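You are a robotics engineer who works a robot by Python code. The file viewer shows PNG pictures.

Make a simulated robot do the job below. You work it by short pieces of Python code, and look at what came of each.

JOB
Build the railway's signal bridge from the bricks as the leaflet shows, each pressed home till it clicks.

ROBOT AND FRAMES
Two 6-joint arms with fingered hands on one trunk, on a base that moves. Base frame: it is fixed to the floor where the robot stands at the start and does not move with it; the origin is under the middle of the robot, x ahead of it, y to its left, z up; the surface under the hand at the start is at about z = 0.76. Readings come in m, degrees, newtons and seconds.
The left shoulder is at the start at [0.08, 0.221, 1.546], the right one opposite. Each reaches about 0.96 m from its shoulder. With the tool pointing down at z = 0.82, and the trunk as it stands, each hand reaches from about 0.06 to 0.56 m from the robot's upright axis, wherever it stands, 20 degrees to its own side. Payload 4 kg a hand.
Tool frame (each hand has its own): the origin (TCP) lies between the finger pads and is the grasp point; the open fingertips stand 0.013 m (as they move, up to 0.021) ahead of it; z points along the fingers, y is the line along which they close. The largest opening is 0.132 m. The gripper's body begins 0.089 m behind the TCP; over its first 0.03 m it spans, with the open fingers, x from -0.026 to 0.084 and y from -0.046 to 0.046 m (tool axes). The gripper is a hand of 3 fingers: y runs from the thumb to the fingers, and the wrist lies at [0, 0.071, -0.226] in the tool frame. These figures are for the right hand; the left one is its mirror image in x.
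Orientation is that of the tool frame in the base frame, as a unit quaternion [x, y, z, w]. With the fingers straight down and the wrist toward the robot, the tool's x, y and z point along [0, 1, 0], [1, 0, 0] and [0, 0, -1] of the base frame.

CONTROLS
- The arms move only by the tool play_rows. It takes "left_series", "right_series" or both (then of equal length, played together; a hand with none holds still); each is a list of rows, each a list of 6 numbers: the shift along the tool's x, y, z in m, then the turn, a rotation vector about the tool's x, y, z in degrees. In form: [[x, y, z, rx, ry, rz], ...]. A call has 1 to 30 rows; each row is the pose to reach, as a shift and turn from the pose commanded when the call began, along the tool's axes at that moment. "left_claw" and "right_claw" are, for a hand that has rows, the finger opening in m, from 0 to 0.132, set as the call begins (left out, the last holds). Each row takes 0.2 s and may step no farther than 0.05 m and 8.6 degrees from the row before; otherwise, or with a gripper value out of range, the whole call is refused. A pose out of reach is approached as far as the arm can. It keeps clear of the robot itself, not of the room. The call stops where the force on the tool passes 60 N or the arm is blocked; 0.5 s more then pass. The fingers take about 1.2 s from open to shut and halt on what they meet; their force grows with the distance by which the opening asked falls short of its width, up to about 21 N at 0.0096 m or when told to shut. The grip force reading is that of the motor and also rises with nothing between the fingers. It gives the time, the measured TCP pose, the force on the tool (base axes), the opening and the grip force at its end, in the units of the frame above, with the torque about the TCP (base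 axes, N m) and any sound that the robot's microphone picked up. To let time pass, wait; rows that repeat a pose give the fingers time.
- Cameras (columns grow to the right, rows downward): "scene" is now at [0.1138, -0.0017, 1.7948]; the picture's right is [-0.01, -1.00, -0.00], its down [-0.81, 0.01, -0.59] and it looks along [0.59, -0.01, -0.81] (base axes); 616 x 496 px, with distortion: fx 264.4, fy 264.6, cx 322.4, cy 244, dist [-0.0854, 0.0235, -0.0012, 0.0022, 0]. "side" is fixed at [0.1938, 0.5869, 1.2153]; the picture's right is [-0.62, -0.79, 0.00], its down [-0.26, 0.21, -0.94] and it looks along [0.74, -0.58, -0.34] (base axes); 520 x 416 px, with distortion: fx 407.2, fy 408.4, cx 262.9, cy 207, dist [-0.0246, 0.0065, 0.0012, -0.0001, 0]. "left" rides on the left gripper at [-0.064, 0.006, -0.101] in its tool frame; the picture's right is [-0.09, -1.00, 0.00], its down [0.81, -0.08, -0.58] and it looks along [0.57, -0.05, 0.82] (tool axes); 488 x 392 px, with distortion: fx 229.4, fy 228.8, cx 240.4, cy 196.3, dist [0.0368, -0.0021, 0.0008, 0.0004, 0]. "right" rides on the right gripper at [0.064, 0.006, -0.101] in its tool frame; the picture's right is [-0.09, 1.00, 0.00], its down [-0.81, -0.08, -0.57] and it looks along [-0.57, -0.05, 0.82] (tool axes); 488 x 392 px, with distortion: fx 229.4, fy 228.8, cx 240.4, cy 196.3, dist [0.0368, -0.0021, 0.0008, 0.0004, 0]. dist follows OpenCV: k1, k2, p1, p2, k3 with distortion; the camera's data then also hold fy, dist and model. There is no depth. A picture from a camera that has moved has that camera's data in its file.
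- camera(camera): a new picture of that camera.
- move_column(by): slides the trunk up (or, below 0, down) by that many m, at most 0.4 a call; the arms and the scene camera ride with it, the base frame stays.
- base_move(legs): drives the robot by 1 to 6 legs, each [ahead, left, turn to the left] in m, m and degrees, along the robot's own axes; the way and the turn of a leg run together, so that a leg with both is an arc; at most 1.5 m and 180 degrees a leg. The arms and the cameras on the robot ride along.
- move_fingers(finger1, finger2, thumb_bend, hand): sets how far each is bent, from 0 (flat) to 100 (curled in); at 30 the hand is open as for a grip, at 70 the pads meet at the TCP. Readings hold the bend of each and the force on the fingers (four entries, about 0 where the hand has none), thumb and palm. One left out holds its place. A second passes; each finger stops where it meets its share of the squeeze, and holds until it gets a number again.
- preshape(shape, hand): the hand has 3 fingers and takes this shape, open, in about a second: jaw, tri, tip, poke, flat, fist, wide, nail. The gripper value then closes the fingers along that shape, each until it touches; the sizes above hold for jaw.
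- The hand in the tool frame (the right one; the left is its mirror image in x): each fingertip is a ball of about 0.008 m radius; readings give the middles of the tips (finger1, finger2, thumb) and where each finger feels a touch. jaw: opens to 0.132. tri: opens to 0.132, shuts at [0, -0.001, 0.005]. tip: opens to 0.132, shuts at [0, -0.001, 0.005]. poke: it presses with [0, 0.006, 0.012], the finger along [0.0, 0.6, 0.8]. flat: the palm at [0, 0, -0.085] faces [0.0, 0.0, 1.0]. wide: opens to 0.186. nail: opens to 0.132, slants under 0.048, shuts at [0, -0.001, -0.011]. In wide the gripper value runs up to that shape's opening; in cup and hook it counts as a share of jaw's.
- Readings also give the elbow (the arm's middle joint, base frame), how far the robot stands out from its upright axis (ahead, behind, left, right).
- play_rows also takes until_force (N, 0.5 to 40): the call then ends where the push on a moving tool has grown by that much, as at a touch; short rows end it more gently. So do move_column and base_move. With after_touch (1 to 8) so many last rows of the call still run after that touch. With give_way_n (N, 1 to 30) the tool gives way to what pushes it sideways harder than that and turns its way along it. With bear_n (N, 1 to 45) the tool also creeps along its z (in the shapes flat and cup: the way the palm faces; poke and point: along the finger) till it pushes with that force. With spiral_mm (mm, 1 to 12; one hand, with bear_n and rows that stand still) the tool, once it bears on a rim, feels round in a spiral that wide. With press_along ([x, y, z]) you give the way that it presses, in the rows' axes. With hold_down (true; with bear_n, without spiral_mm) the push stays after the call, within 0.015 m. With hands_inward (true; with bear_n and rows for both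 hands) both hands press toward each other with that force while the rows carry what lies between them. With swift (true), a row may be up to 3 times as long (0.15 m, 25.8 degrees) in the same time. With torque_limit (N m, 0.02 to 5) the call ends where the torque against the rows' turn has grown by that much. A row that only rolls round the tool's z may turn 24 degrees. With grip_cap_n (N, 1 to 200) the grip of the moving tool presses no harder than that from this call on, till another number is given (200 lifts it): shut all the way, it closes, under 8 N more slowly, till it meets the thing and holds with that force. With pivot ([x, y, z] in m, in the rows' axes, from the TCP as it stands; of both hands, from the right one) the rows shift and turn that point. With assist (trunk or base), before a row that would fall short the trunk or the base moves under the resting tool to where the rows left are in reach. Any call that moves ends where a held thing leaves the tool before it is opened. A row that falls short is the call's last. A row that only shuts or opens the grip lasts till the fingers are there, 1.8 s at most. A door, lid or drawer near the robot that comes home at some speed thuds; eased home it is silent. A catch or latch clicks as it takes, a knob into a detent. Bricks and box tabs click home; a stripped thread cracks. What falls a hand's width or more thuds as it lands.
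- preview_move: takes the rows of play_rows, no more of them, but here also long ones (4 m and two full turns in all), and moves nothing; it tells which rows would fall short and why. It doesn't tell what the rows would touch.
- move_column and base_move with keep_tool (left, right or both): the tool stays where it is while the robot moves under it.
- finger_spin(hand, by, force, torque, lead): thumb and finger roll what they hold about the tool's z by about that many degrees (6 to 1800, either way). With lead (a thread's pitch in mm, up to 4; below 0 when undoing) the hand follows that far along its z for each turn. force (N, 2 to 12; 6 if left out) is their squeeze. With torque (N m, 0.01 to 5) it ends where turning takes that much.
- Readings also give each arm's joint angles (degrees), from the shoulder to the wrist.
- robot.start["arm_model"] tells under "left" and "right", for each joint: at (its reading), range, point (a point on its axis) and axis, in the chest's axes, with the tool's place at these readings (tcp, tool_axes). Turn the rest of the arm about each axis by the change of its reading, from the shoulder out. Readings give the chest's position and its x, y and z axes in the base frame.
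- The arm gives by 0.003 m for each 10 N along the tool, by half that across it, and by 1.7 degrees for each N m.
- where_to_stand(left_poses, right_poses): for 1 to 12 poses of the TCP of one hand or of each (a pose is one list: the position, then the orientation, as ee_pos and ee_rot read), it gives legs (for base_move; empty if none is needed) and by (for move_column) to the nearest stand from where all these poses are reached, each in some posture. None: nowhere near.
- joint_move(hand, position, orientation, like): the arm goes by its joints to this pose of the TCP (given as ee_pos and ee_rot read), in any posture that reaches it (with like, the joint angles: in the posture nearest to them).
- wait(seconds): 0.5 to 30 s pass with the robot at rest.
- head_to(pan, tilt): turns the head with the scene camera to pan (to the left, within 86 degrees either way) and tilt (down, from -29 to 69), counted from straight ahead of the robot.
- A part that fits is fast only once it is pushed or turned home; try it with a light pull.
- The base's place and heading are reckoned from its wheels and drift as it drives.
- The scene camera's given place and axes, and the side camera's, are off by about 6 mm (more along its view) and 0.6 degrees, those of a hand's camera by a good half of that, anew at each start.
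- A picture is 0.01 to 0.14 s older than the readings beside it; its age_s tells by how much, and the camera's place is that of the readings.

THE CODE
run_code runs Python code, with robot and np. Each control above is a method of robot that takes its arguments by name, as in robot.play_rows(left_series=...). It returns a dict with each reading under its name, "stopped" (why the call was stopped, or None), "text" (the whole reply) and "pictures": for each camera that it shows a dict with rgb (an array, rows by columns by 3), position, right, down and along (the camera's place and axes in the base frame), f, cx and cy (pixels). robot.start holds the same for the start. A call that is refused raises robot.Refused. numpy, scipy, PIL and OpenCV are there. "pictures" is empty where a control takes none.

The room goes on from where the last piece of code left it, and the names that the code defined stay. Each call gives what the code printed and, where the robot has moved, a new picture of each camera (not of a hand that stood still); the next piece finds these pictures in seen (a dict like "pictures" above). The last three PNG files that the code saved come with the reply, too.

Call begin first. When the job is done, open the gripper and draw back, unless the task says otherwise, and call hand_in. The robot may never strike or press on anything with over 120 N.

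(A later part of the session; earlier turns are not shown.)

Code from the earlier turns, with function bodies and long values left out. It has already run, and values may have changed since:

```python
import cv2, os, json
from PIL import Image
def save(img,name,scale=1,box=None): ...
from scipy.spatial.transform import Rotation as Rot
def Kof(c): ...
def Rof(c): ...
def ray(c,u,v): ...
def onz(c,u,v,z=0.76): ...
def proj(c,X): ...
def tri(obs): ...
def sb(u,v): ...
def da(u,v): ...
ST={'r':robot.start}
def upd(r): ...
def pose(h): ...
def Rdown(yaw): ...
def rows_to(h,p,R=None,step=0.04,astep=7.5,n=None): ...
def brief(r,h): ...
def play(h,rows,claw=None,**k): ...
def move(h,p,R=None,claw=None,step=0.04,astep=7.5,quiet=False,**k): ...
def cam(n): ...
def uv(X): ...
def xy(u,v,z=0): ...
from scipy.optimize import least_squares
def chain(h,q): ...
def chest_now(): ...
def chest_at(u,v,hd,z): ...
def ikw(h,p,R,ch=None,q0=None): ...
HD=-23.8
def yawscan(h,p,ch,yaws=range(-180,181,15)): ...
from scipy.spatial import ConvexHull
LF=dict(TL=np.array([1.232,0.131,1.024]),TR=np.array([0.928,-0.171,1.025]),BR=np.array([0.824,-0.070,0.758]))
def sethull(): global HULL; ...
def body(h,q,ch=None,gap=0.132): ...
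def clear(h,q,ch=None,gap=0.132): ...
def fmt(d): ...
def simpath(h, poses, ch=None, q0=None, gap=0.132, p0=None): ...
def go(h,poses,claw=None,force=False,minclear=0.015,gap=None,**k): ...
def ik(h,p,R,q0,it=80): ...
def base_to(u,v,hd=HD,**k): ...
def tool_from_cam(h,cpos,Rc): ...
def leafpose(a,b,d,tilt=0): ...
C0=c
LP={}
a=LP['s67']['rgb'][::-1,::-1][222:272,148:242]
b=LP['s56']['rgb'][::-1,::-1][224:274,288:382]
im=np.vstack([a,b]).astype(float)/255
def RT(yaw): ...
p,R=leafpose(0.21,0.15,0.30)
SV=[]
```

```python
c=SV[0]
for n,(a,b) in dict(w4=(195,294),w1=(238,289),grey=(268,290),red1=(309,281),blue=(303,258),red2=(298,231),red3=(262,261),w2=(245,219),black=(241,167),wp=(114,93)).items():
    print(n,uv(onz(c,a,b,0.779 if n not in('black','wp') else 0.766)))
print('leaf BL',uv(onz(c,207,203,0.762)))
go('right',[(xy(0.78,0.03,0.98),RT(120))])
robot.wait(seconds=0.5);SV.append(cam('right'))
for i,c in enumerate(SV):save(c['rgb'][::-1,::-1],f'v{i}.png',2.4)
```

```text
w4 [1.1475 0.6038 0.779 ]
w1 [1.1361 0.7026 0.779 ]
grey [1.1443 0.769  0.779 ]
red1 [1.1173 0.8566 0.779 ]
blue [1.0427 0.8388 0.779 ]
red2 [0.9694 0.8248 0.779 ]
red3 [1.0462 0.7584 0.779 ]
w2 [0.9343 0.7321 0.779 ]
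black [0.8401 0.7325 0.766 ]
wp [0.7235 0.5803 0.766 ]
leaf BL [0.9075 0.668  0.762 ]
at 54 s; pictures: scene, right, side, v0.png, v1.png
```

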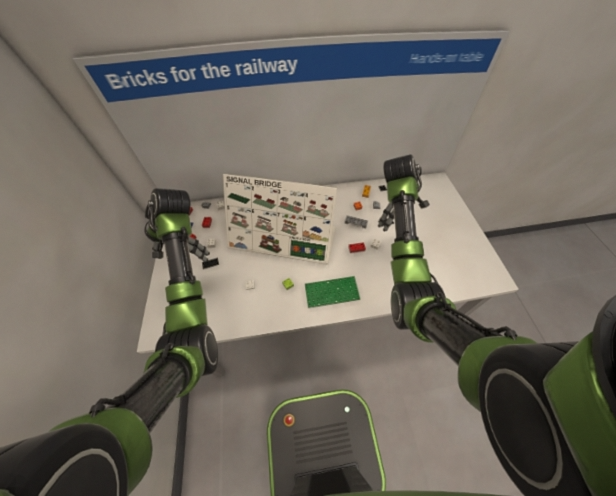

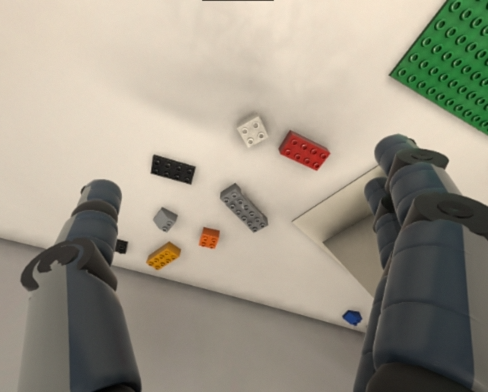

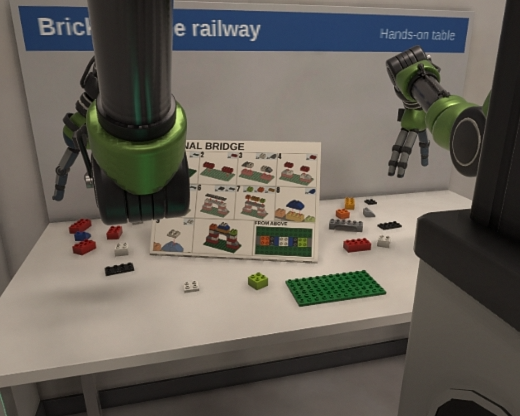

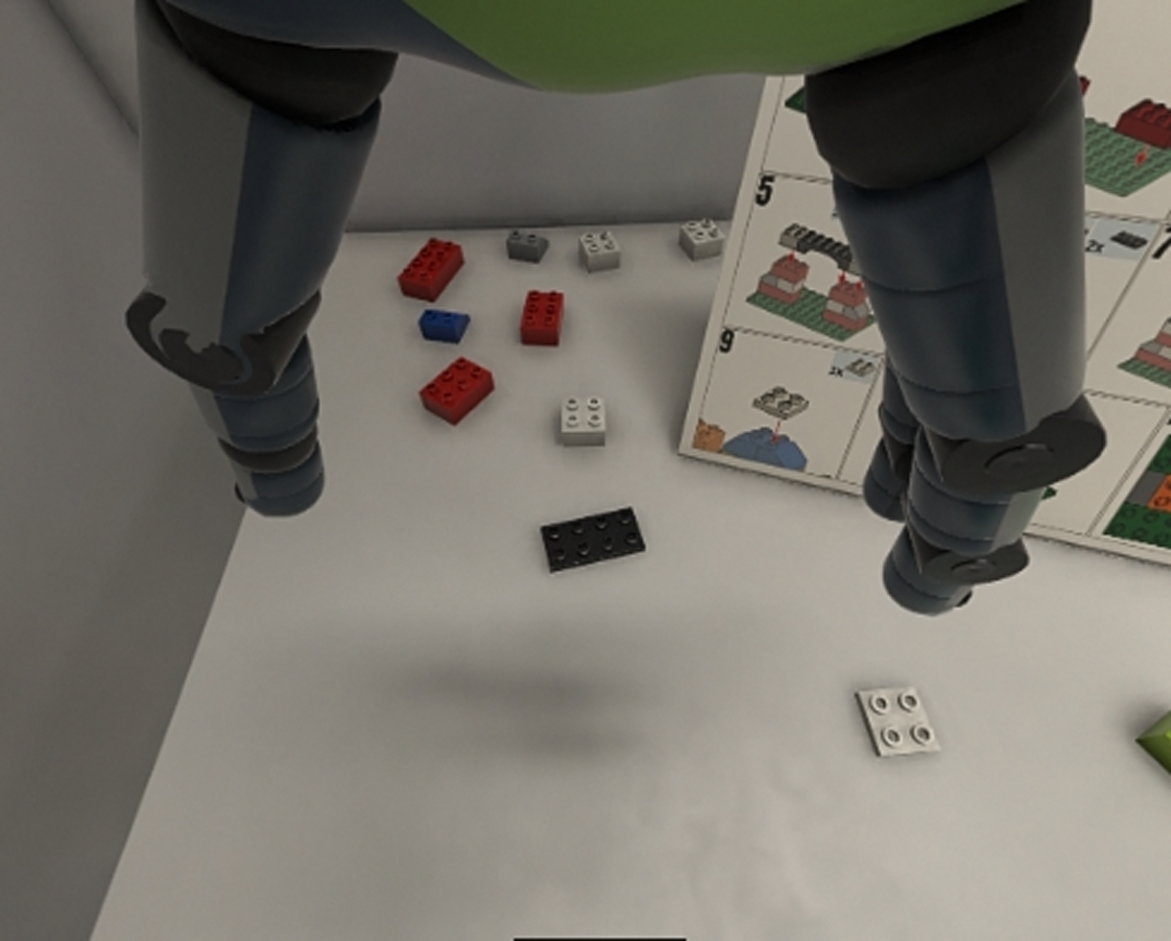

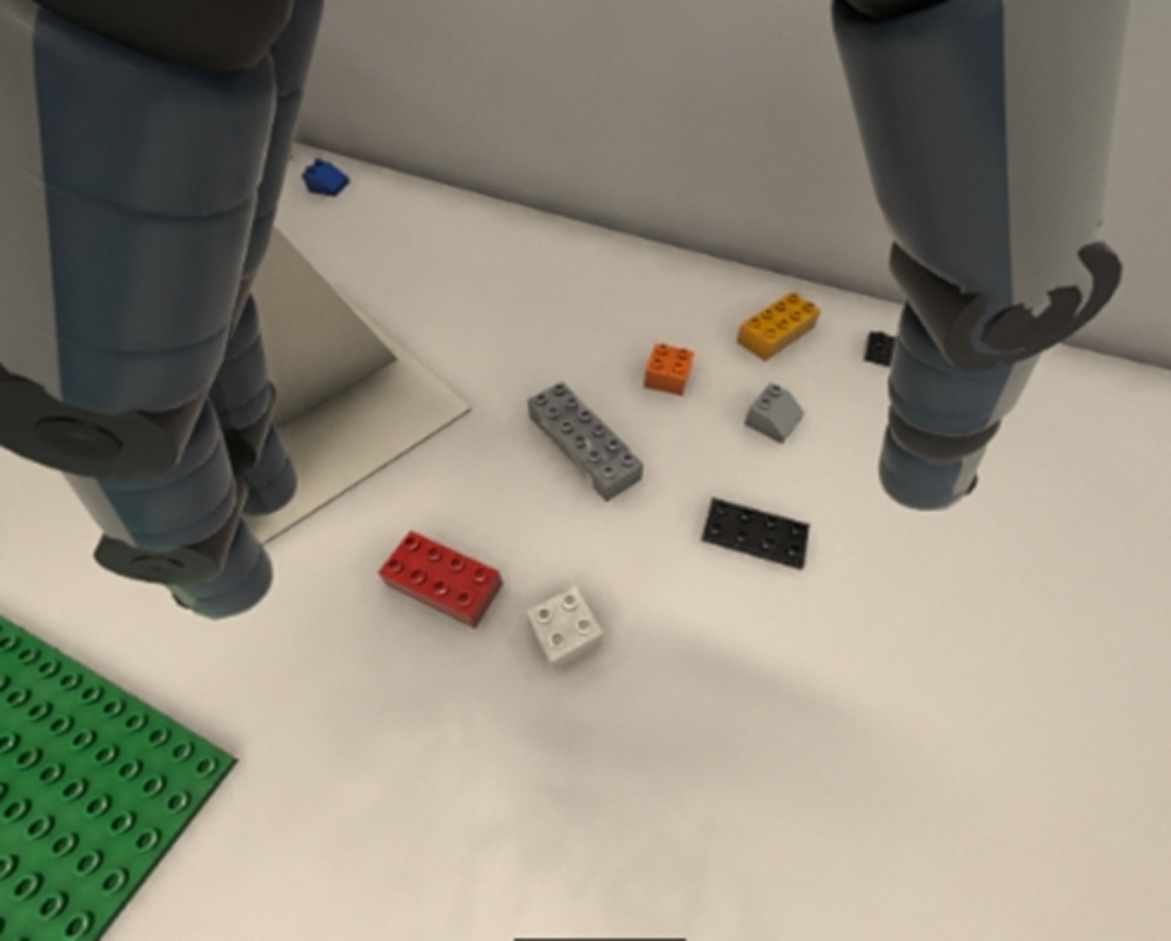

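```python
c=SV[1]
for n,(a,b) in dict(blue2=(352,318),yellow=(164,257),orange=(209,239),grey=(165,220),black22=(120,247),blackR=(173,169),arch=(245,208),red4=(305,151),white=(252,131)).items():
    print(n,uv(onz(c,a,b,0.772 if 'black' not in n else 0.765)))
for n,(a,b) in dict(standback=(292,221),standmid=(323,242),standR=(378,167),plate=(389,75),back1=(0,237),back2=(365,332)).items():print(n,uv(onz(c,a,b,0.762)))
# leaflet corners from the left pictures
print('BR',uv(onz(C0,47,61,0.763)),'BL',uv(onz(C0,409,58,0.763)))
X,e=tri([(C0,47,61),(LP['sA'],74,45)]);print(uv(X),e)
save(LP['s12']['rgb'],'a.png',2);save(LP['s34']['rgb'],'b.png',2)
```

```text
blue2 [1.1421 0.5096 0.772 ]
yellow [1.1145 0.0168 0.772 ]
orange [1.0302 0.0809 0.772 ]
grey [ 1.0178 -0.0058  0.772 ]
black22 [ 1.1291 -0.0679  0.765 ]
blackR [ 0.9171 -0.0205  0.765 ]
arch [0.9351 0.1107 0.772 ]
red4 [0.8053 0.1444 0.772 ]
white [0.8106 0.0622 0.772 ]
standback [0.9335 0.2052 0.762 ]
standmid [0.9547 0.2889 0.762 ]
standR [0.7844 0.2654 0.762 ]
plate [0.6835 0.1849 0.762 ]
back1 [ 1.1916 -0.27    0.762 ]
back2 [1.1991 0.6066 0.762 ]
BR [0.7616 0.2698 0.763 ] BL [0.9085 0.6602 0.763 ]
[0.7537 0.3019 0.7953] [array([0.8, 0.9]), array([-1.4, -1.7])]
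at 54 s; pictures: a.png, b.png
```

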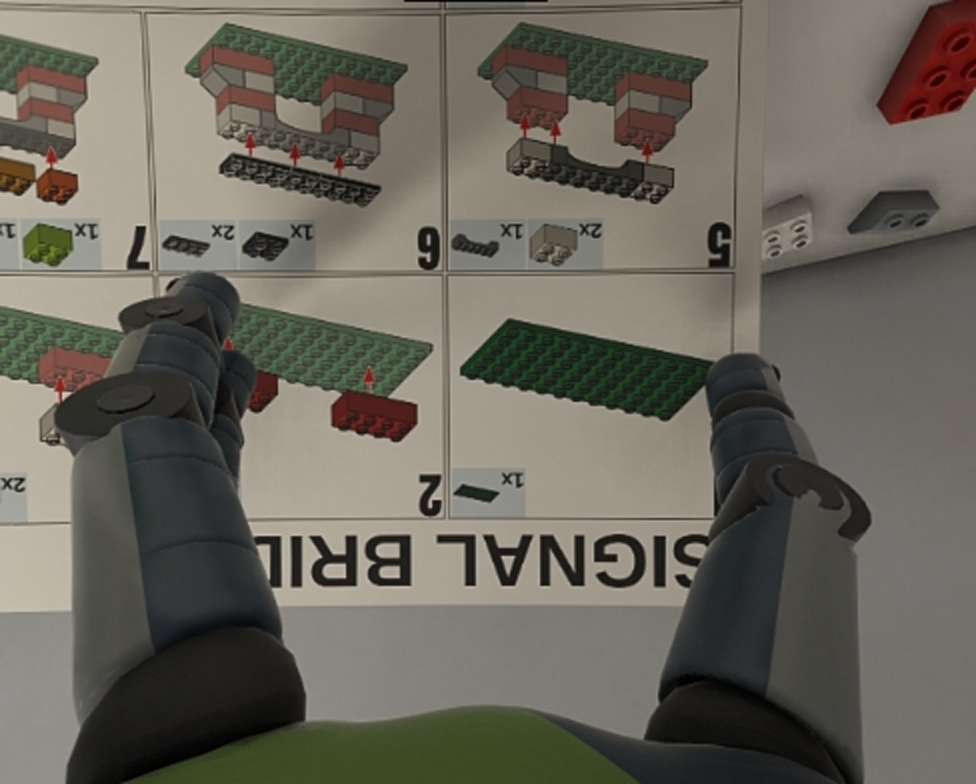

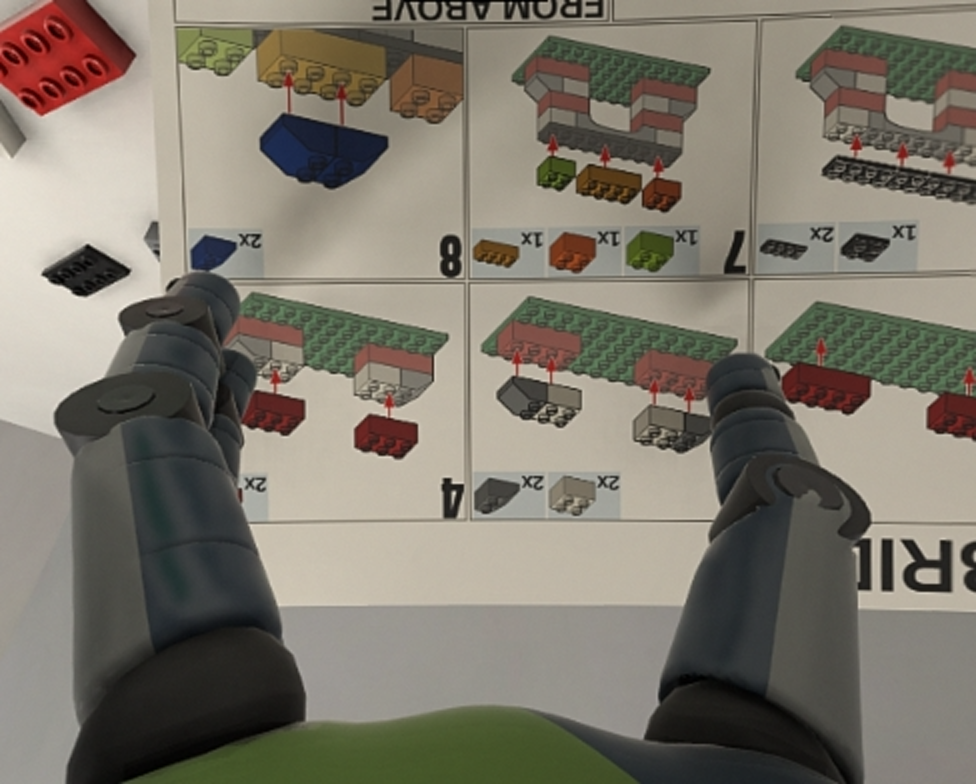

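```python
X,e=tri([(LP['s12'],381,302),(LP['s56'],374,353)]);print('TL',uv(X),e)
X,e=tri([(C0,409,58),(SV[0],207,203)]);print('BL',uv(X),e)
X,e=tri([(C0,47,61),(LP['sA'],74,45)]);print('BR',uv(X),e)
c=LP['s12'];d=ray(c,381,302)
BLp=xy(0.9085,0.662,0.763);BRp=xy(0.762,0.27,0.763)
f=lambda s:[np.linalg.norm(c['position']+d*s[0]-BLp)-0.297,(c['position']+d*s[0]-BLp)@(BRp-BLp)]
X=c['position']+d*least_squares(f,[0.2]).x[0];print('TL by size',uv(X),f([np.linalg.norm(X-c['position'])]))
go('left',[(xy(0.70,0.55,0.90),RT(-140)),(xy(0.68,0.44,0.83),RT(-165))])
robot.wait(seconds=0.5);G=[cam('left')]
go('left',[(xy(0.635,0.33,0.83),RT(-180))])
robot.wait(seconds=0.5);G.append(cam('left'))
for i,c in enumerate(G):save(c['rgb'],f'v{i}.png',4,(100,0,400,230))
```

```text
TL [1.0455 0.6097 1.0211] [array([-3., -1.]), array([2.9, 1.4])]
BL [0.9163 0.6652 0.7516] [array([ 0.1, -1.1]), array([-0. ,  0.6])]
BR [0.7537 0.3019 0.7953] [array([0.8, 0.9]), array([-1.4, -1.7])]
TL by size [1.045  0.6113 1.0218] [np.float64(-5.6255301562835314e-05), np.float64(-0.00010908000304461696)]
left t=57.4 pos=[0.7967, 0.1321, 0.8273] F=[0.6, -0.1, 0.0] gap=0.1319 gf=0.0 stopped=None err 0.0056 0.2
left t=59.4 pos=[0.7157, 0.0405, 0.8283] F=[0.5, 0.4, -0.1] gap=0.1319 gf=0.0 stopped=None err 0.0057 0.5
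at 60 s; pictures: scene, left, side, v0.png, v1.png
```

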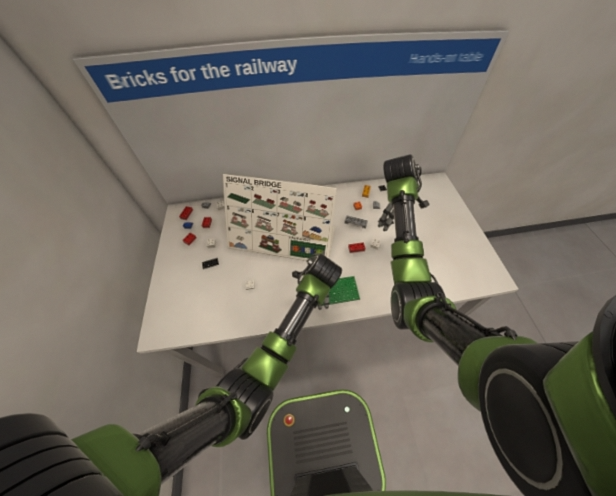

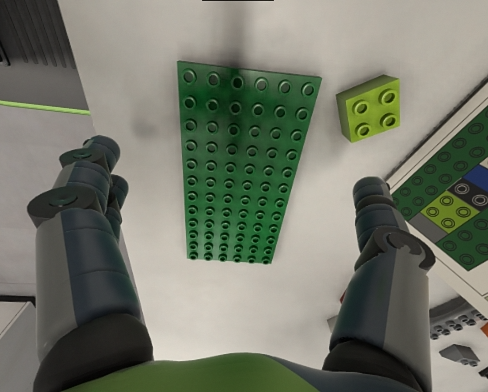

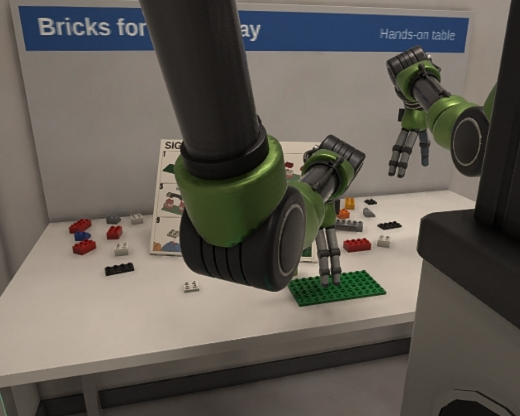

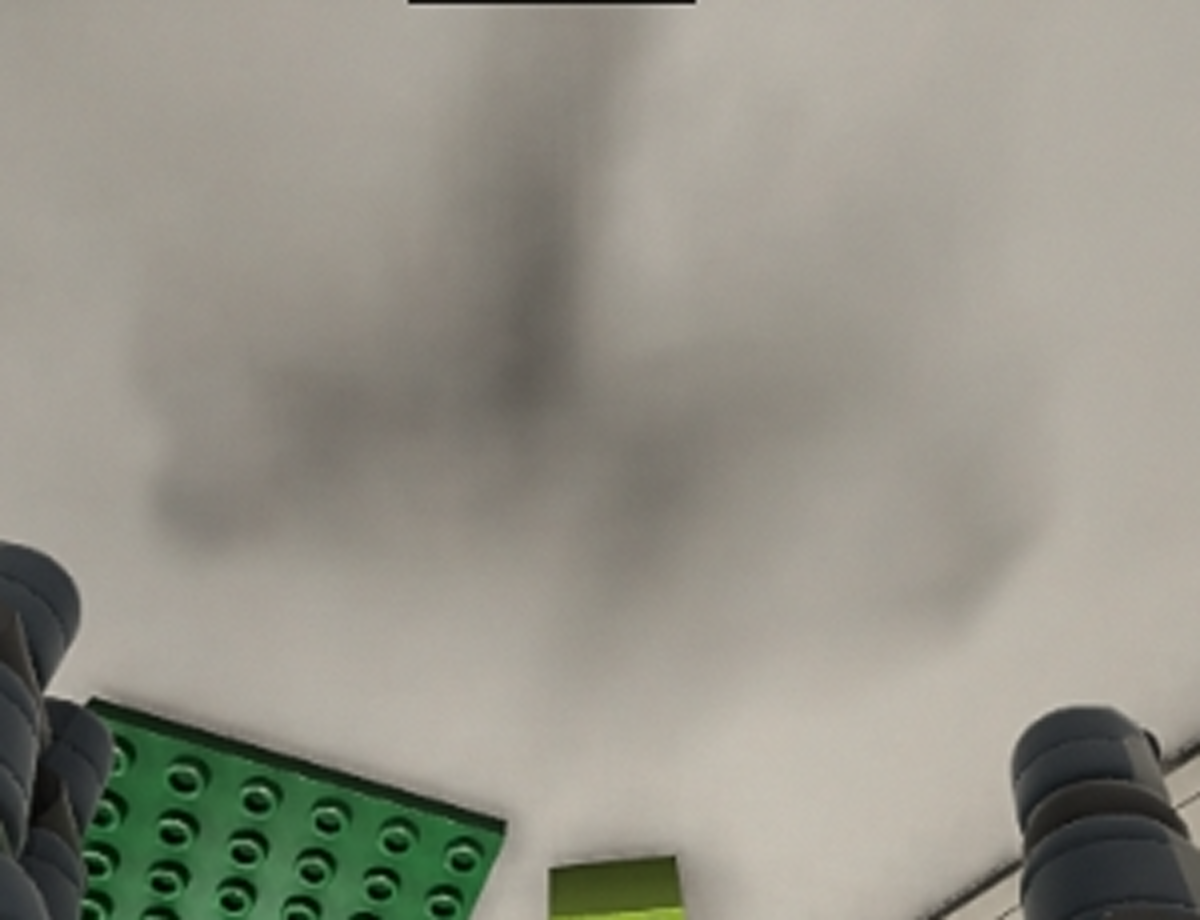

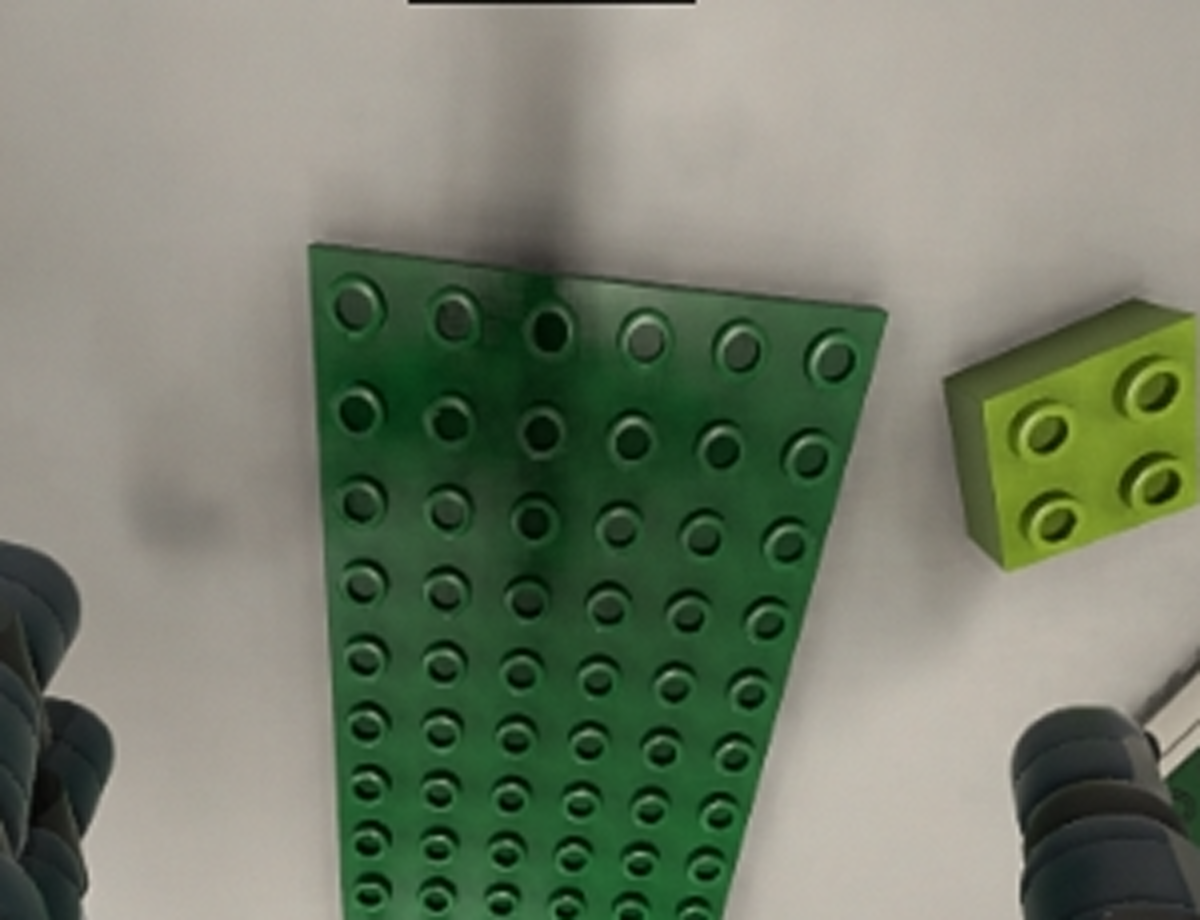

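```python
LF['TL']=xy(1.045,0.611,1.022);LF['BR']=xy(0.762,0.27,0.76);LF['TR']=LF['TL']+xy(0.762-0.9085,0.27-0.662,0)
def sethull():
    global HULL
    LF['BL']=LF['BR']+LF['TL']-LF['TR'];bk=xy(0.172,-0.065,0)
    HULL=ConvexHull(np.array(list(LF.values())+[LF['BR']+bk,LF['BL']+bk])).equations
sethull()
from scipy.ndimage import map_coordinates, gaussian_filter
PI=0.016;HB=0.0192;HP=0.0064;SR=0.0047;SH=0.004;GAPB=0.0001
def prism(prof,w):
    # profile in (x,z), extruded over y in +-w
    n=len(prof);Vt=np.array([(x,s*w,z) for s in(-1,1) for x,z in prof])
    E=[(i,(i+1)%n) for i in range(n)]+[(n+i,n+(i+1)%n) for i in range(n)]+[(i,n+i) for i in range(n)]
    return Vt,[(Vt[a],Vt[b]) for a,b in E]
def hs(Vt):
    return np.unique(ConvexHull(Vt).equations.round(9),axis=0)
def mk(kind,nx,ny=2,h=None):
    # origin: middle of the bottom face; x along the length; slopes fall toward +x
    a=nx*PI/2-GAPB;w=ny*PI/2-GAPB
    h=h or (HP if kind=='plate' else HB)
    st=[((i-(nx-1)/2)*PI,(j-(ny-1)/2)*PI) for i in range(nx) for j in range(ny)]
    if kind=='slope':
        Vt,E=prism([(-a,0),(a,0),(a,LIP),(0,h),(-a,h)],w);sol=[hs(Vt)];st=[s for s in st if s[0]<0]
    elif kind=='arch':
        Vt,E=prism([(-a,0),(-a+PI,0),(-a+PI,0.004),(-0.016,0.012),(0.016,0.012),(a-PI,0.004),(a-PI,0),(a,0),(a,h),(-a,h)],w)
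        E=[e for e in E if not any(0.001<p[2]<0.015 for p in e)]
        sol=[hs(prism([(x0,z0),(x1,z0),(x1,h),(x0,h)],w)[0]) for x0,x1,z0 in[(-a,-a+PI,0),(a-PI,a,0),(-a,a,0.011)]]
    else:
        Vt,E=prism([(-a,0),(a,0),(a,h),(-a,h)],w);sol=[hs(Vt)]
    return dict(E=E,sol=sol,st=np.array([(x,y,h) for x,y in st]),h=h,nx=nx,kind=kind)
LIP=0.0035
def T4(p,R):
    T=np.eye(4);T[:3,:3]=R;T[:3,3]=p;return T
def Tz(x,y,z,yaw):return T4([x,y,z],Rot.from_euler('z',yaw,degrees=True).as_matrix())
def ap(T,X):return X@T[:3,:3].T+T[:3,3]
def yawof(T):return np.degrees(np.arctan2(T[1,0],T[0,0]))
def samples(m,ds=0.0012,studs=False):
    X=[];Tn=[];kd=[]
    for a,b in m['E']:
        L=np.linalg.norm(b-a);n=int(L/ds)
        for s in (np.arange(n)+.5)/max(n,1):
            if min(s,1-s)*L>0.0009:X.append(a+(b-a)*s);Tn.append((b-a)/L);kd.append(0)
    if studs:
        for s in m['st']:
            for t in np.linspace(0,2*np.pi,20,endpoint=False):
                X.append(s+[SR*np.cos(t),SR*np.sin(t),SH]);Tn.append([-np.sin(t),np.cos(t),0]);kd.append(1)
    return np.array(X),np.array(Tn),np.array(kd)
def occluded(o,X,scene,caps=(),mg=0.0006):
    occ=np.zeros(len(X),bool)
    for m,T in scene:
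        Ti=np.linalg.inv(T);oo=ap(Ti,o[None])[0];XX=ap(Ti,X);d=XX-oo
        for H in m['sol']:
            num=-(H[:,:3]@oo+H[:,3]+0.00008);den=d@H[:,:3].T
            with np.errstate(divide='ignore',invalid='ignore'):t=num/den
            t0=np.where(den<0,t,-9).max(1);t1=np.where(den>0,t,9).min(1)
            occ|=(t0<t1)&(t0<0.998)&(t1>0)
        if len(m['st']):
            h=m['h']
            with np.errstate(divide='ignore',invalid='ignore'):
              for zz in (h+SH-0.0001,h+SH/2,h+0.0003):
                t=(zz-oo[2])/d[:,2];Pp=oo[:2]+d[:,:2]*t[:,None]
                dd=np.linalg.norm(Pp[:,None]-m['st'][None,:,:2],axis=2).min(1)
                occ|=(t<0.99)&(t>0)&(dd<SR+mg)
    d=X-o
    for cpt,r in caps:
        t=np.clip(((cpt-o)@d.T)/(d*d).sum(1),0,1);occ|=np.linalg.norm(o+d*t[:,None]-cpt,axis=1)<r
    return occ
def prep(c):
    if 'im' not in c:
        c['im']=(c['rgb'].astype(float)/255)**0.8
    return c['im']
def profile(c,uvp,nrm,Rr,stp=0.5):
    im=prep(c);s=np.arange(-Rr-1,Rr+1.01,stp);tg=np.stack([-nrm[:,1],nrm[:,0]],1)
    acc=0
    for k in(-1,0,1):
        Pp=uvp[:,None]+nrm[:,None]*s[None,:,None]+tg[:,None]*k
        acc=acc+np.stack([map_coordinates(im[...,ch],[Pp[...,1],Pp[...,0]],order=1,mode='nearest') for ch in range(3)],-1)/3
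    k=int(round(0.5/stp));g=np.linalg.norm(acc[:,2*k:]-acc[:,:-2*k],axis=2)
    return s[k:-k],g
def delta(T,x,ctr):
    D=T4(ctr+x[:3]*1e-3,Rot.from_rotvec(np.radians(x[3:])).as_matrix())@T4(-ctr,np.eye(3));return D@T
def fit(parts,T,cams,dof=(0,1,5),radii=(6,4,3,2,1.5,1.5),others=(),prior=None,studs=False,thr=0.025,use=None):
    # parts: list of (model, local T); T: pose of the group; prior: sigmas (mm, deg) about the start pose
    Xs=[];Ts=[]
    for i,(m,L) in enumerate(parts):
        if use is not None and i not in use:continue
        X,Tn,kd=samples(m,studs=studs);Xs.append(ap(L,X));Ts.append(Tn@L[:3,:3].T)
    Xs=np.vstack(Xs);Ts=np.vstack(Ts);T0=T.copy();dof=list(dof);xt=np.zeros(6);ctr=ap(T0,Xs.mean(0)[None])[0] if prior is None else T0[:3,3].copy()
    for Rr in radii:
        obs=[];T=delta(T0,xt,ctr);nv=0
        for c in cams:
            X=ap(T,Xs);o=np.array(c['position'])
            vis=~occluded(o,X,[(m,T@L) for m,L in parts]+list(others),c.get('caps',()))
            u=proj(c,X);u2=proj(c,X+Ts@T[:3,:3].T*5e-4);H,W=c['rgb'].shape[:2]
            vis&=(u[:,0]>5)&(u[:,0]<W-6)&(u[:,1]>6)&(u[:,1]<H-6)&((X-o)@c['along']>0.02)
            tg=u2-u;ln=np.linalg.norm(tg,axis=1);vis&=ln>0.08
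            if vis.sum()==0:continue
            tg=tg[vis]/ln[vis,None];u=u[vis];nr=np.stack([tg[:,1],-tg[:,0]],1);nv+=vis.sum()
            s,g=profile(c,u,nr,Rr)
            pk=(g[:,1:-1]>=g[:,:-2])&(g[:,1:-1]>=g[:,2:])
            sc=np.where(pk,np.sqrt(g[:,1:-1])*np.exp(-0.5*(s[1:-1]/(Rr*0.9))**2),0);k=sc.argmax(1)+1;ii=np.arange(len(k))
            a,b,cc=g[ii,k-1],g[ii,k],g[ii,k+1];off=s[k]+0.25*(a-cc)/np.minimum(a-2*b+cc,-1e-9)
            ok=(b>thr)&(sc.max(1)>0);w=np.minimum(b/0.10,1)**0.5
            obs.append((c,Xs[vis][ok],(u+nr*off[:,None])[ok],nr[ok],w[ok]))
        def res(x,pr=True):
            z=np.zeros(6);z[dof]=x;TT=delta(T0,z,ctr)
            r=[w*((proj(c,ap(TT,X))-u)*nr).sum(1) for c,X,u,nr,w in obs]
            r=np.concatenate(r)
            f=max(0.25,Rr/5);r=np.sign(r)*f*np.sqrt(np.log1p((r/f)**2))
            if prior is not None and pr:r=np.r_[r,(z/np.array(prior))[dof]]
            return r
        sol=least_squares(res,xt[dof],diff_step=None,x_scale=1.0,max_nfev=15);xt[dof]=sol.x
    T=delta(T0,xt,ctr)
    rr=np.concatenate([((proj(c,ap(T,X))-u)*nr).sum(1) for c,X,u,nr,w in obs])
    return T,dict(n=len(rr),nv=int(nv),inl=round(float((np.abs(rr)<0.6).sum()/max(nv,1)),2),med=round(float(np.median(np.abs(rr))),2),d=xt.round(2))
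def overlay(c,scene,name=None,scale=5,box=None,pad=25,extra=()):
    o=np.array(c['position']);pts=[]
    for m,T in scene:
        X,Tn,kd=samples(m,0.0015,studs=True);X=ap(T,X);v=~occluded(o,X,scene,c.get('caps',()),mg=0)&((X-o)@c['along']>0.02);pts.append(proj(c,X[v]))
    H,W=c['rgb'].shape[:2]
    if box is None:
        al=np.vstack(pts);box=(max(0,int(al[:,0].min()-pad)),max(0,int(al[:,1].min()-pad)),min(W,int(al[:,0].max()+pad)),min(H,int(al[:,1].max()+pad)))
    scale=min(scale,1100/(box[2]-box[0]),1000/(box[3]-box[1]))
    im=cv2.resize(c['rgb'][box[1]:box[3],box[0]:box[2]],None,fx=scale,fy=scale,interpolation=cv2.INTER_CUBIC).copy()
    cols=[(255,0,255),(0,255,255),(255,255,0)]
    for i,u in enumerate(pts):
        for p in u:
            q=((p-box[:2]+.5)*scale-.5)
            if np.abs(q).max()<5000:cv2.circle(im,(int(q[0]*8),int(q[1]*8)),8,cols[min(i,2)] if len(pts)<3 else cols[0 if i==len(pts)-1 else 1],-1,cv2.LINE_AA,3)
    if name:Image.fromarray(im).save(name)
    return im
def pnp(c,Xm,px):
    ok,rv,tv=cv2.solvePnP(np.array(Xm,float),np.array(px,float),Kof(c),np.array(c['dist'],float),flags=cv2.SOLVEPNP_SQPNP)
    return T4(c['position'],Rof(c).T)@T4(tv.ravel(),cv2.Rodrigues(rv)[0])
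def show(T):
    e=Rot.from_matrix(T[:3,:3]).as_euler('xyz',degrees=True);return f'uvz={uv(T[:3,3])} tilt={e[:2].round(2)} yawT={(e[2]-HD+180)%360-180:.2f}'
MP=mk('plate',12,6);c=G[1]
# plate frame: x from the left end (col 0) to the right end (col 11)
Tp=pnp(c,[(-.096,-.048,HP),(-.096,.048,HP),(.096,.048,HP),(.096,-.048,HP)],[(177.3,61.5),(321.5,78.5),(272,264),(186,260)])
print(show(Tp))
Tp,inf=fit([(MP,np.eye(4))],Tp,[c],dof=range(6));print(show(Tp),inf)
overlay(c,[(MP,Tp)],'a.png')
print(pose('left')[0],uv(pose('left')[0]),uv(np.array(upd(robot.wait(seconds=0.5))['left_ee_pos'])))
```

```text
uvz=[0.6404 0.2752 0.7529] tilt=[-1.26 -0.81] yawT=-90.71
uvz=[0.64   0.2758 0.7527] tilt=[-0.46  0.01] yawT=-90.73 {'n': 506, 'nv': 506, 'inl': 0.9, 'med': 0.09, 'd': array([-0.24,  0.73, -0.15,  0.41, -1.07, -0.01])}
[0.7157 0.0405 0.8283] [0.6385 0.3259 0.8283] [0.6386 0.3265 0.8288]
at 60 s; pictures: scene, side, a.png
```

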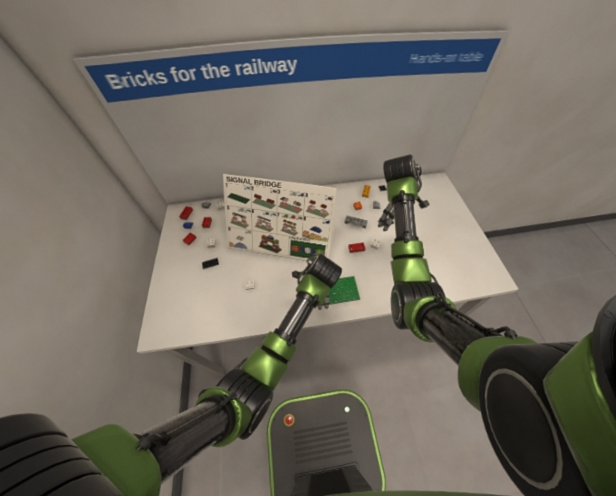

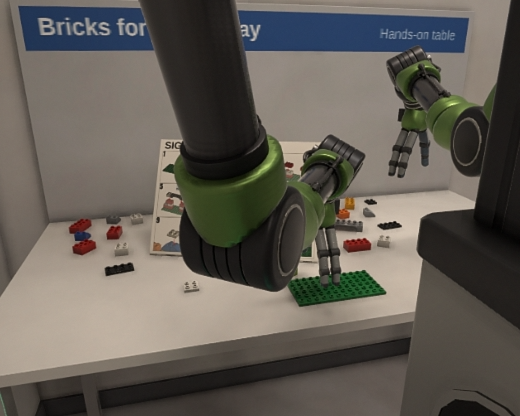

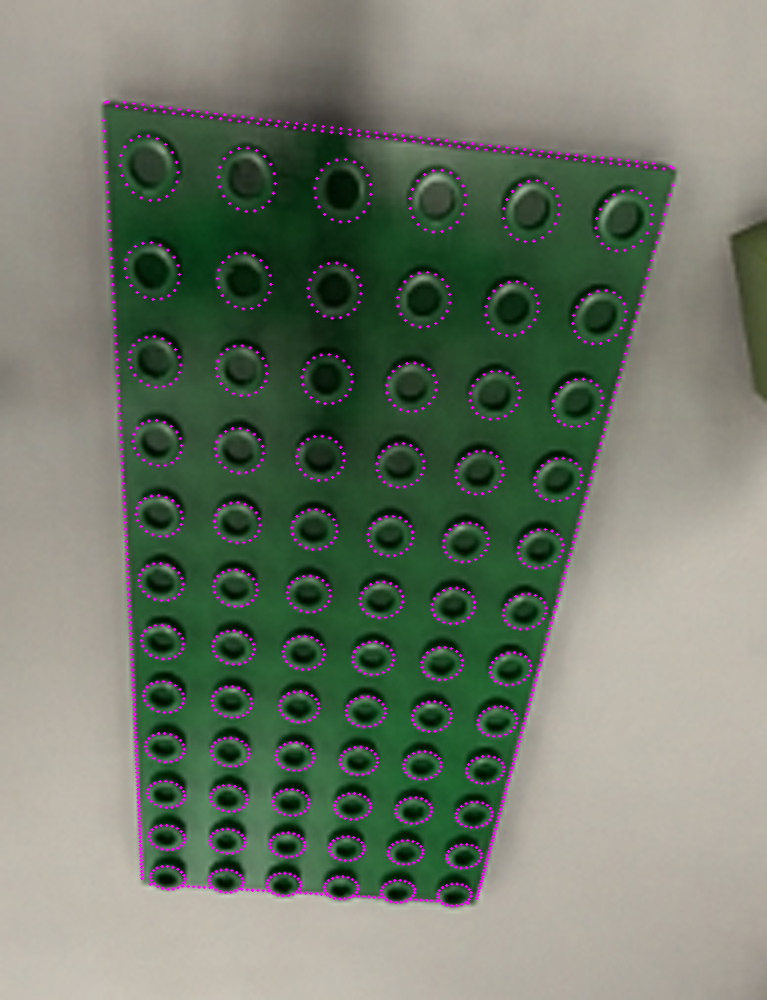

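```python
def Tcam(c):return T4(c['position'],Rof(c).T)
def Trow(row):return T4(row[:3],Rot.from_rotvec(row[3:],degrees=True).as_matrix())
def fingercaps(h,c):
    r=ST['r'];p,R=pose(h);caps=[]
    for t in r[h+'_fingertips']:
        t=np.array(t);s=np.sign(t[1]) or 1
        base=np.array([t[0],s*0.033,-0.095]);mid=np.array([t[0],s*max(abs(t[1])+0.004,0.040+0.33*abs(t[1])),-0.045])
        for a,b,r0,r1 in((t,mid,0.0095,0.014),(mid,base,0.014,0.017)):
            for k in np.linspace(0,1,10):caps.append((p+R@(a+(b-a)*k),r0+(r1-r0)*k))
    return caps
def snap(h,w=0.5):
    if w:upd(robot.wait(seconds=w))
    c=cam(h);c['tool']=T4(*pose(h));c['caps']=fingercaps(h,c);c['r']=ST['r'];c['h']=h;return c
def rel(h,row,claw=None,step=0.04,astep=7.5,**k):
    row=np.array(row,float);n=int(max(1,np.ceil(np.linalg.norm(row[:3])/step),np.ceil(np.linalg.norm(row[3:])/astep)))
    return play(h,[row*(i+1)/n for i in range(n)],claw,**k)
CAL=[];Tc=np.eye(4)
seq=[[0]*6,[0.002,0,0,0,0,0],[0,0.002,0,0,0,0],[0,0,-0.002,0,0,0],[-0.002,-0.002,0.002,0,0,0],[0.03,0,0,0,0,0],[0,0.02,0,0,0,0],[0,0,-0.04,0,0,0],[0,-0.02,0,0,0,15],[0,0,0,0,0,-40],[0,0,0,0,0,-25],[0,0,0,0,0,50],[0,0,0,12,0,0],[0,0,0,-24,0,0],[0,0,0,12,0,0],[0,0,0,0,12,0],[0,0,0,0,-24,0],[0,0,0,0,12,0],[-0.03,0,0.04,0,0,0]]
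Tcur=T4(*pose('left'));ps=[]
for s in seq:Tcur=Tcur@Trow(s);ps.append((Tcur[:3,3],Tcur[:3,:3]))
ok,mm,cl,q,w=simpath('left',ps);print(ok,mm,fmt(cl))
if ok and min(cl.values())>0.03:
  for s in seq:
    if any(s):rel('left',s)
    Tc=Tc@Trow(s);c=snap('left');c['cmd']=Tc.copy()
    T,inf=fit([(MP,np.eye(4))],Tp,[c],dof=range(6),radii=(8,6,4,3,2,1.5,1.5));c['Tp']=T;CAL.append(c)
    print(s,show(T),inf['inl'],inf['n'],np.linalg.inv(c['tool'])[:3]@np.r_[c['position'],1],(np.linalg.inv(CAL[0]['tool']@Tc)@c['tool'])[:3,3]*1000,c['r']['chest position'])
```

```text
True 18.23602072117565 leaf=0.071 back=0.494 wall=0.407 table=0.055
[0, 0, 0, 0, 0, 0] uvz=[0.6399 0.2758 0.7527] tilt=[-0.49  0.03] yawT=-90.73 0.91 506 [-0.0639  0.006  -0.1025] [-0. -0.  0.] [0.274, 0.3188, 1.4153]
[0.002, 0, 0, 0, 0, 0] uvz=[0.6396 0.2765 0.7539] tilt=[-0.69  0.01] yawT=-90.69 0.89 506 [-0.0652  0.0074 -0.1032] [-0.5811 -0.7448 -0.6016] [0.274, 0.3187, 1.4153]
[0, 0.002, 0, 0, 0, 0] uvz=[0.6396 0.2759 0.7527] tilt=[-0.5  -0.05] yawT=-90.74 0.88 506 [-0.0635  0.0054 -0.1029] [-0.8772  1.0029 -0.2052] [0.274, 0.3187, 1.4153]
[0, 0, -0.002, 0, 0, 0] uvz=[0.6405 0.2764 0.7529] tilt=[-0.47 -0.01] yawT=-90.75 0.88 506 [-0.0646  0.0059 -0.1025] [-0.7315 -0.3807 -0.4039] [0.274, 0.3187, 1.4153]
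[-0.002, -0.002, 0.002, 0, 0, 0] uvz=[0.641  0.2753 0.7542] tilt=[-0.51 -0.12] yawT=-90.72 0.91 506 [-0.0634  0.0046 -0.1025] [-1.983   0.2252 -2.0969] [0.274, 0.3188, 1.4153]
[0.03, 0, 0, 0, 0, 0] uvz=[0.6411 0.2752 0.7546] tilt=[-0.44 -0.07] yawT=-90.74 0.97 427 [-0.065   0.0053 -0.1038] [-1.3373 -0.3237  0.0522] [0.274, 0.3185, 1.4152]
[0, 0.02, 0, 0, 0, 0] uvz=[0.6405 0.2762 0.7524] tilt=[-0.74  0.09] yawT=-90.71 0.97 429 [-0.0644  0.0056 -0.1017] [-2.9002  0.1988 -0.8675] [0.2738, 0.3188, 1.4153]
[0, 0, -0.04, 0, 0, 0] uvz=[0.6396 0.2754 0.7539] tilt=[-0.35 -0.01] yawT=-90.80 0.92 440 [-0.0636  0.0069 -0.1027] [-3.2219 -0.1691 -0.8666] [0.2739, 0.3187, 1.4153]
[0, -0.02, 0, 0, 0, 15] uvz=[0.6386 0.2774 0.7538] tilt=[-0.03  0.15] yawT=-90.76 0.97 442 [-0.0659  0.0063 -0.1032] [-1.196   0.9591 -0.6487] [0.2741, 0.3187, 1.4153]
[0, 0, 0, 0, 0, -40] uvz=[0.6421 0.2776 0.7535] tilt=[-0.67 -0.01] yawT=-90.66 0.97 429 [-0.0649  0.0052 -0.1025] [-1.5289 -0.3355 -1.5482] [0.274, 0.3184, 1.4152]
[0, 0, 0, 0, 0, -25] uvz=[0.643  0.278  0.7529] tilt=[-0.55 -0.45] yawT=-90.84 0.89 619 [-0.0643  0.0056 -0.1022] [-1.4237 -1.0374 -1.448 ] [0.2741, 0.3183, 1.4153]
[0, 0, 0, 0, 0, 50] uvz=[0.6391 0.276  0.7534] tilt=[-0.26 -0.06] yawT=-90.76 0.95 442 [-0.0636  0.0064 -0.1037] [-1.6153  1.3686 -0.7492] [0.274, 0.3186, 1.4153]
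[0, 0, 0, 12, 0, 0] uvz=[0.6411 0.276  0.754 ] tilt=[-0.43  0.03] yawT=-90.78 0.94 431 [-0.0647  0.0042 -0.1031] [-1.1779  2.1743 -2.2526] [0.2737, 0.3189, 1.4153]
[0, 0, 0, -24, 0, 0] uvz=[0.6378 0.2767 0.7546] tilt=[-0.35  0.28] yawT=-90.83 0.95 443 [-0.0652  0.0053 -0.105 ] [-1.3912  2.6331 -1.0256] [0.2752, 0.3174, 1.4149]
[0, 0, 0, 12, 0, 0] uvz=[0.6398 0.2771 0.7528] tilt=[-0.21 -0.02] yawT=-90.69 0.95 442 [-0.0646  0.0053 -0.1018] [-2.1947  2.282  -2.2492] [0.275, 0.318, 1.4156]
[0, 0, 0, 0, 12, 0] uvz=[0.6398 0.2747 0.7553] tilt=[-0.23  0.26] yawT=-90.86 1.0 332 [-0.0633  0.0061 -0.1036] [-2.2507  0.9931 -3.7974] [0.2752, 0.3182, 1.4156]
[0, 0, 0, 0, -24, 0] uvz=[0.6398 0.2785 0.7519] tilt=[-0.4  -0.07] yawT=-90.77 0.99 455 [-0.0659  0.0061 -0.101 ] [-1.4036  0.8495 -0.8767] [0.2752, 0.3176, 1.4156]
[0, 0, 0, 0, 12, 0] uvz=[0.6391 0.2764 0.7522] tilt=[-0.22 -0.03] yawT=-90.80 0.96 441 [-0.0652  0.0064 -0.1026] [-1.249   1.2061 -0.0496] [0.2746, 0.3186, 1.4152]
[-0.03, 0, 0.04, 0, 0, 0] uvz=[0.6402 0.2765 0.755 ] tilt=[-0.73 -0.01] yawT=-90.82 0.91 506 [-0.065   0.0054 -0.1037] [-2.4742  1.3254  0.3027] [0.2746, 0.3188, 1.4152]
at 88 s; pictures: scene, side
```

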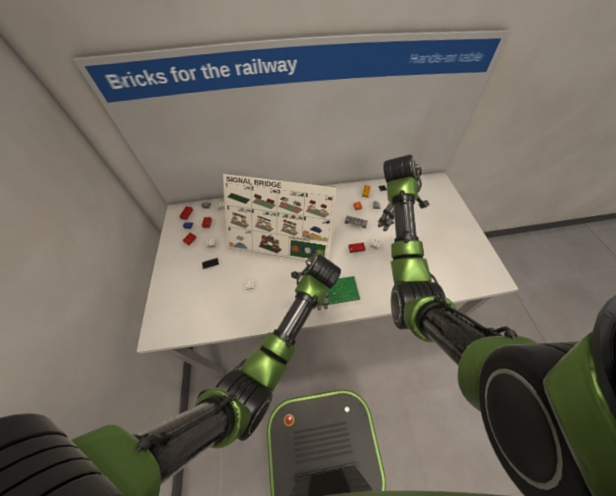

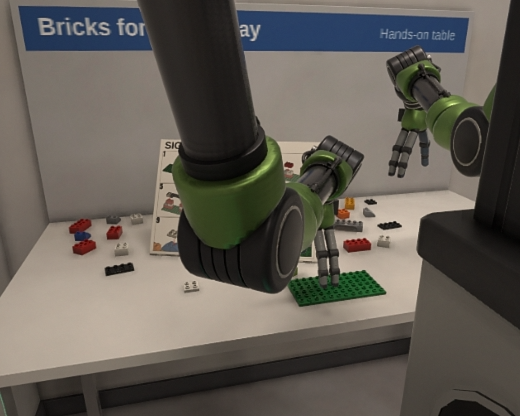

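```python
def Tx(x):return T4(x[:3]*1e-3,Rot.from_rotvec(np.radians(x[3:6])).as_matrix())
def orth(T):
    u_,s_,vt=np.linalg.svd(T[:3,:3]);return T4(T[:3,3],u_@vt)
def lg(T):return np.r_[T[:3,3]*1e3,Rot.from_matrix(T[:3,:3]).as_rotvec(degrees=True)]
inv=np.linalg.inv
Xn=[inv(c['tool'])@orth(Tcam(c)) for c in CAL];XN={'left':T4(np.mean([x[:3,3] for x in Xn],0),Rot.from_matrix([x[:3,:3] for x in Xn]).mean().as_matrix())};print(XN['left'])
for mode in('cmd','read','cam'):
    A=[{'cmd':CAL[0]['tool']@c['cmd'],'read':c['tool'],'cam':orth(Tcam(c))@inv(XN['left'])}[mode] for c in CAL];B=[inv(orth(Tcam(c)))@c['Tp'] for c in CAL]
    def f(x):
        X=XN['left']@Tx(x[:6]);Y=Tp@Tx(x[6:12]);o=[]
        for a,b in zip(A,B):
            b=b.copy();b[:3,3]*=1+x[12]/100
            o.append(lg(inv(Y)@a@X@b)*[1,1,1,2,2,5])
        return np.r_[np.concatenate(o),x[:3]/4,x[3:6]/0.5]
    s=least_squares(f,np.zeros(13));print(mode,s.x.round(2),(XN['left']@Tx(s.x[:6]))[:3,3],show(Tp@Tx(s.x[6:12])));R_=s.fun[:-6].reshape(-1,6)/[1,1,1,2,2,5];print(R_.std(0))
    if mode=='cmd':print(R_.round(2))
```

```text
[[-0.093   0.8147  0.5724 -0.0645]
 [-0.9957 -0.0763 -0.0533  0.0058]
 [ 0.0002 -0.5749  0.8182 -0.1029]
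 [ 0.      0.      0.      1.    ]]
cmd [-1.06  0.99 -4.54  0.15  0.18 -0.11 -2.05 -0.25  6.02  0.02  0.09  0.12 -1.12] [-0.0662  0.007  -0.1071] uvz=[0.6398 0.2779 0.7588] tilt=[-0.44  0.1 ] yawT=-90.61
[0.9236 0.3622 0.7147 0.1922 0.1139 0.0869]
[[-1.93 -0.32  0.38  0.04  0.05  0.03]
 [-1.09 -0.19  0.02 -0.17  0.04  0.03]
 [-1.46 -0.18 -0.27  0.07 -0.04  0.  ]
 [-1.04 -0.3   0.18  0.04 -0.01  0.01]
 [-0.28 -0.14 -0.39  0.13 -0.    0.04]
 [ 1.05 -0.12  0.86  0.15 -0.05  0.01]
 [ 1.5  -0.23  0.18 -0.19  0.07  0.04]
 [ 1.17  0.11  0.92  0.21  0.1   0.06]
 [ 0.65 -0.48  0.75  0.38 -0.09 -0.11]
 [-0.07 -0.21  0.14 -0.37  0.08 -0.09]
 [-0.12  0.63 -0.09 -0.19 -0.36 -0.1 ]
 [-0.79 -0.42 -0.49 -0.17 -0.01 -0.23]
 [-0.05  0.37 -0.99 -0.11 -0.06  0.13]
 [ 0.53  0.11 -0.93  0.12  0.1  -0.02]
 [ 0.13  0.68 -0.59  0.15 -0.15 -0.01]
 [ 1.32 -0.44 -1.6  -0.13  0.15 -0.07]
 [-0.05  0.43  0.37 -0.   -0.    0.13]
 [ 0.14  0.16  0.17  0.27  0.07  0.05]
 [ 0.4   0.54  1.39 -0.24  0.12  0.09]]
read [-1.35 -1.37 -4.89 -0.12  0.26  0.25 -4.31 -0.7   5.09  0.39 -0.08 -0.09 -0.48] [-0.0683  0.0075 -0.1061] uvz=[0.6394 0.2801 0.7578] tilt=[-0.07 -0.07] yawT=-90.82
[0.5064 0.6583 0.5468 0.1982 0.0893 0.0635]
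cam [-0.36 -0.87 -7.11 -0.27  0.18  0.22 -5.4  -0.21  8.76  0.32 -0.23 -0.11 -1.11] [-0.0693  0.0066 -0.1082] uvz=[0.6399 0.2812 0.7615] tilt=[-0.13 -0.22] yawT=-90.84
[0.553  0.4849 0.8003 0.1748 0.108  0.0512]
at 88 s; pictures: none, as the robot has not moved
```

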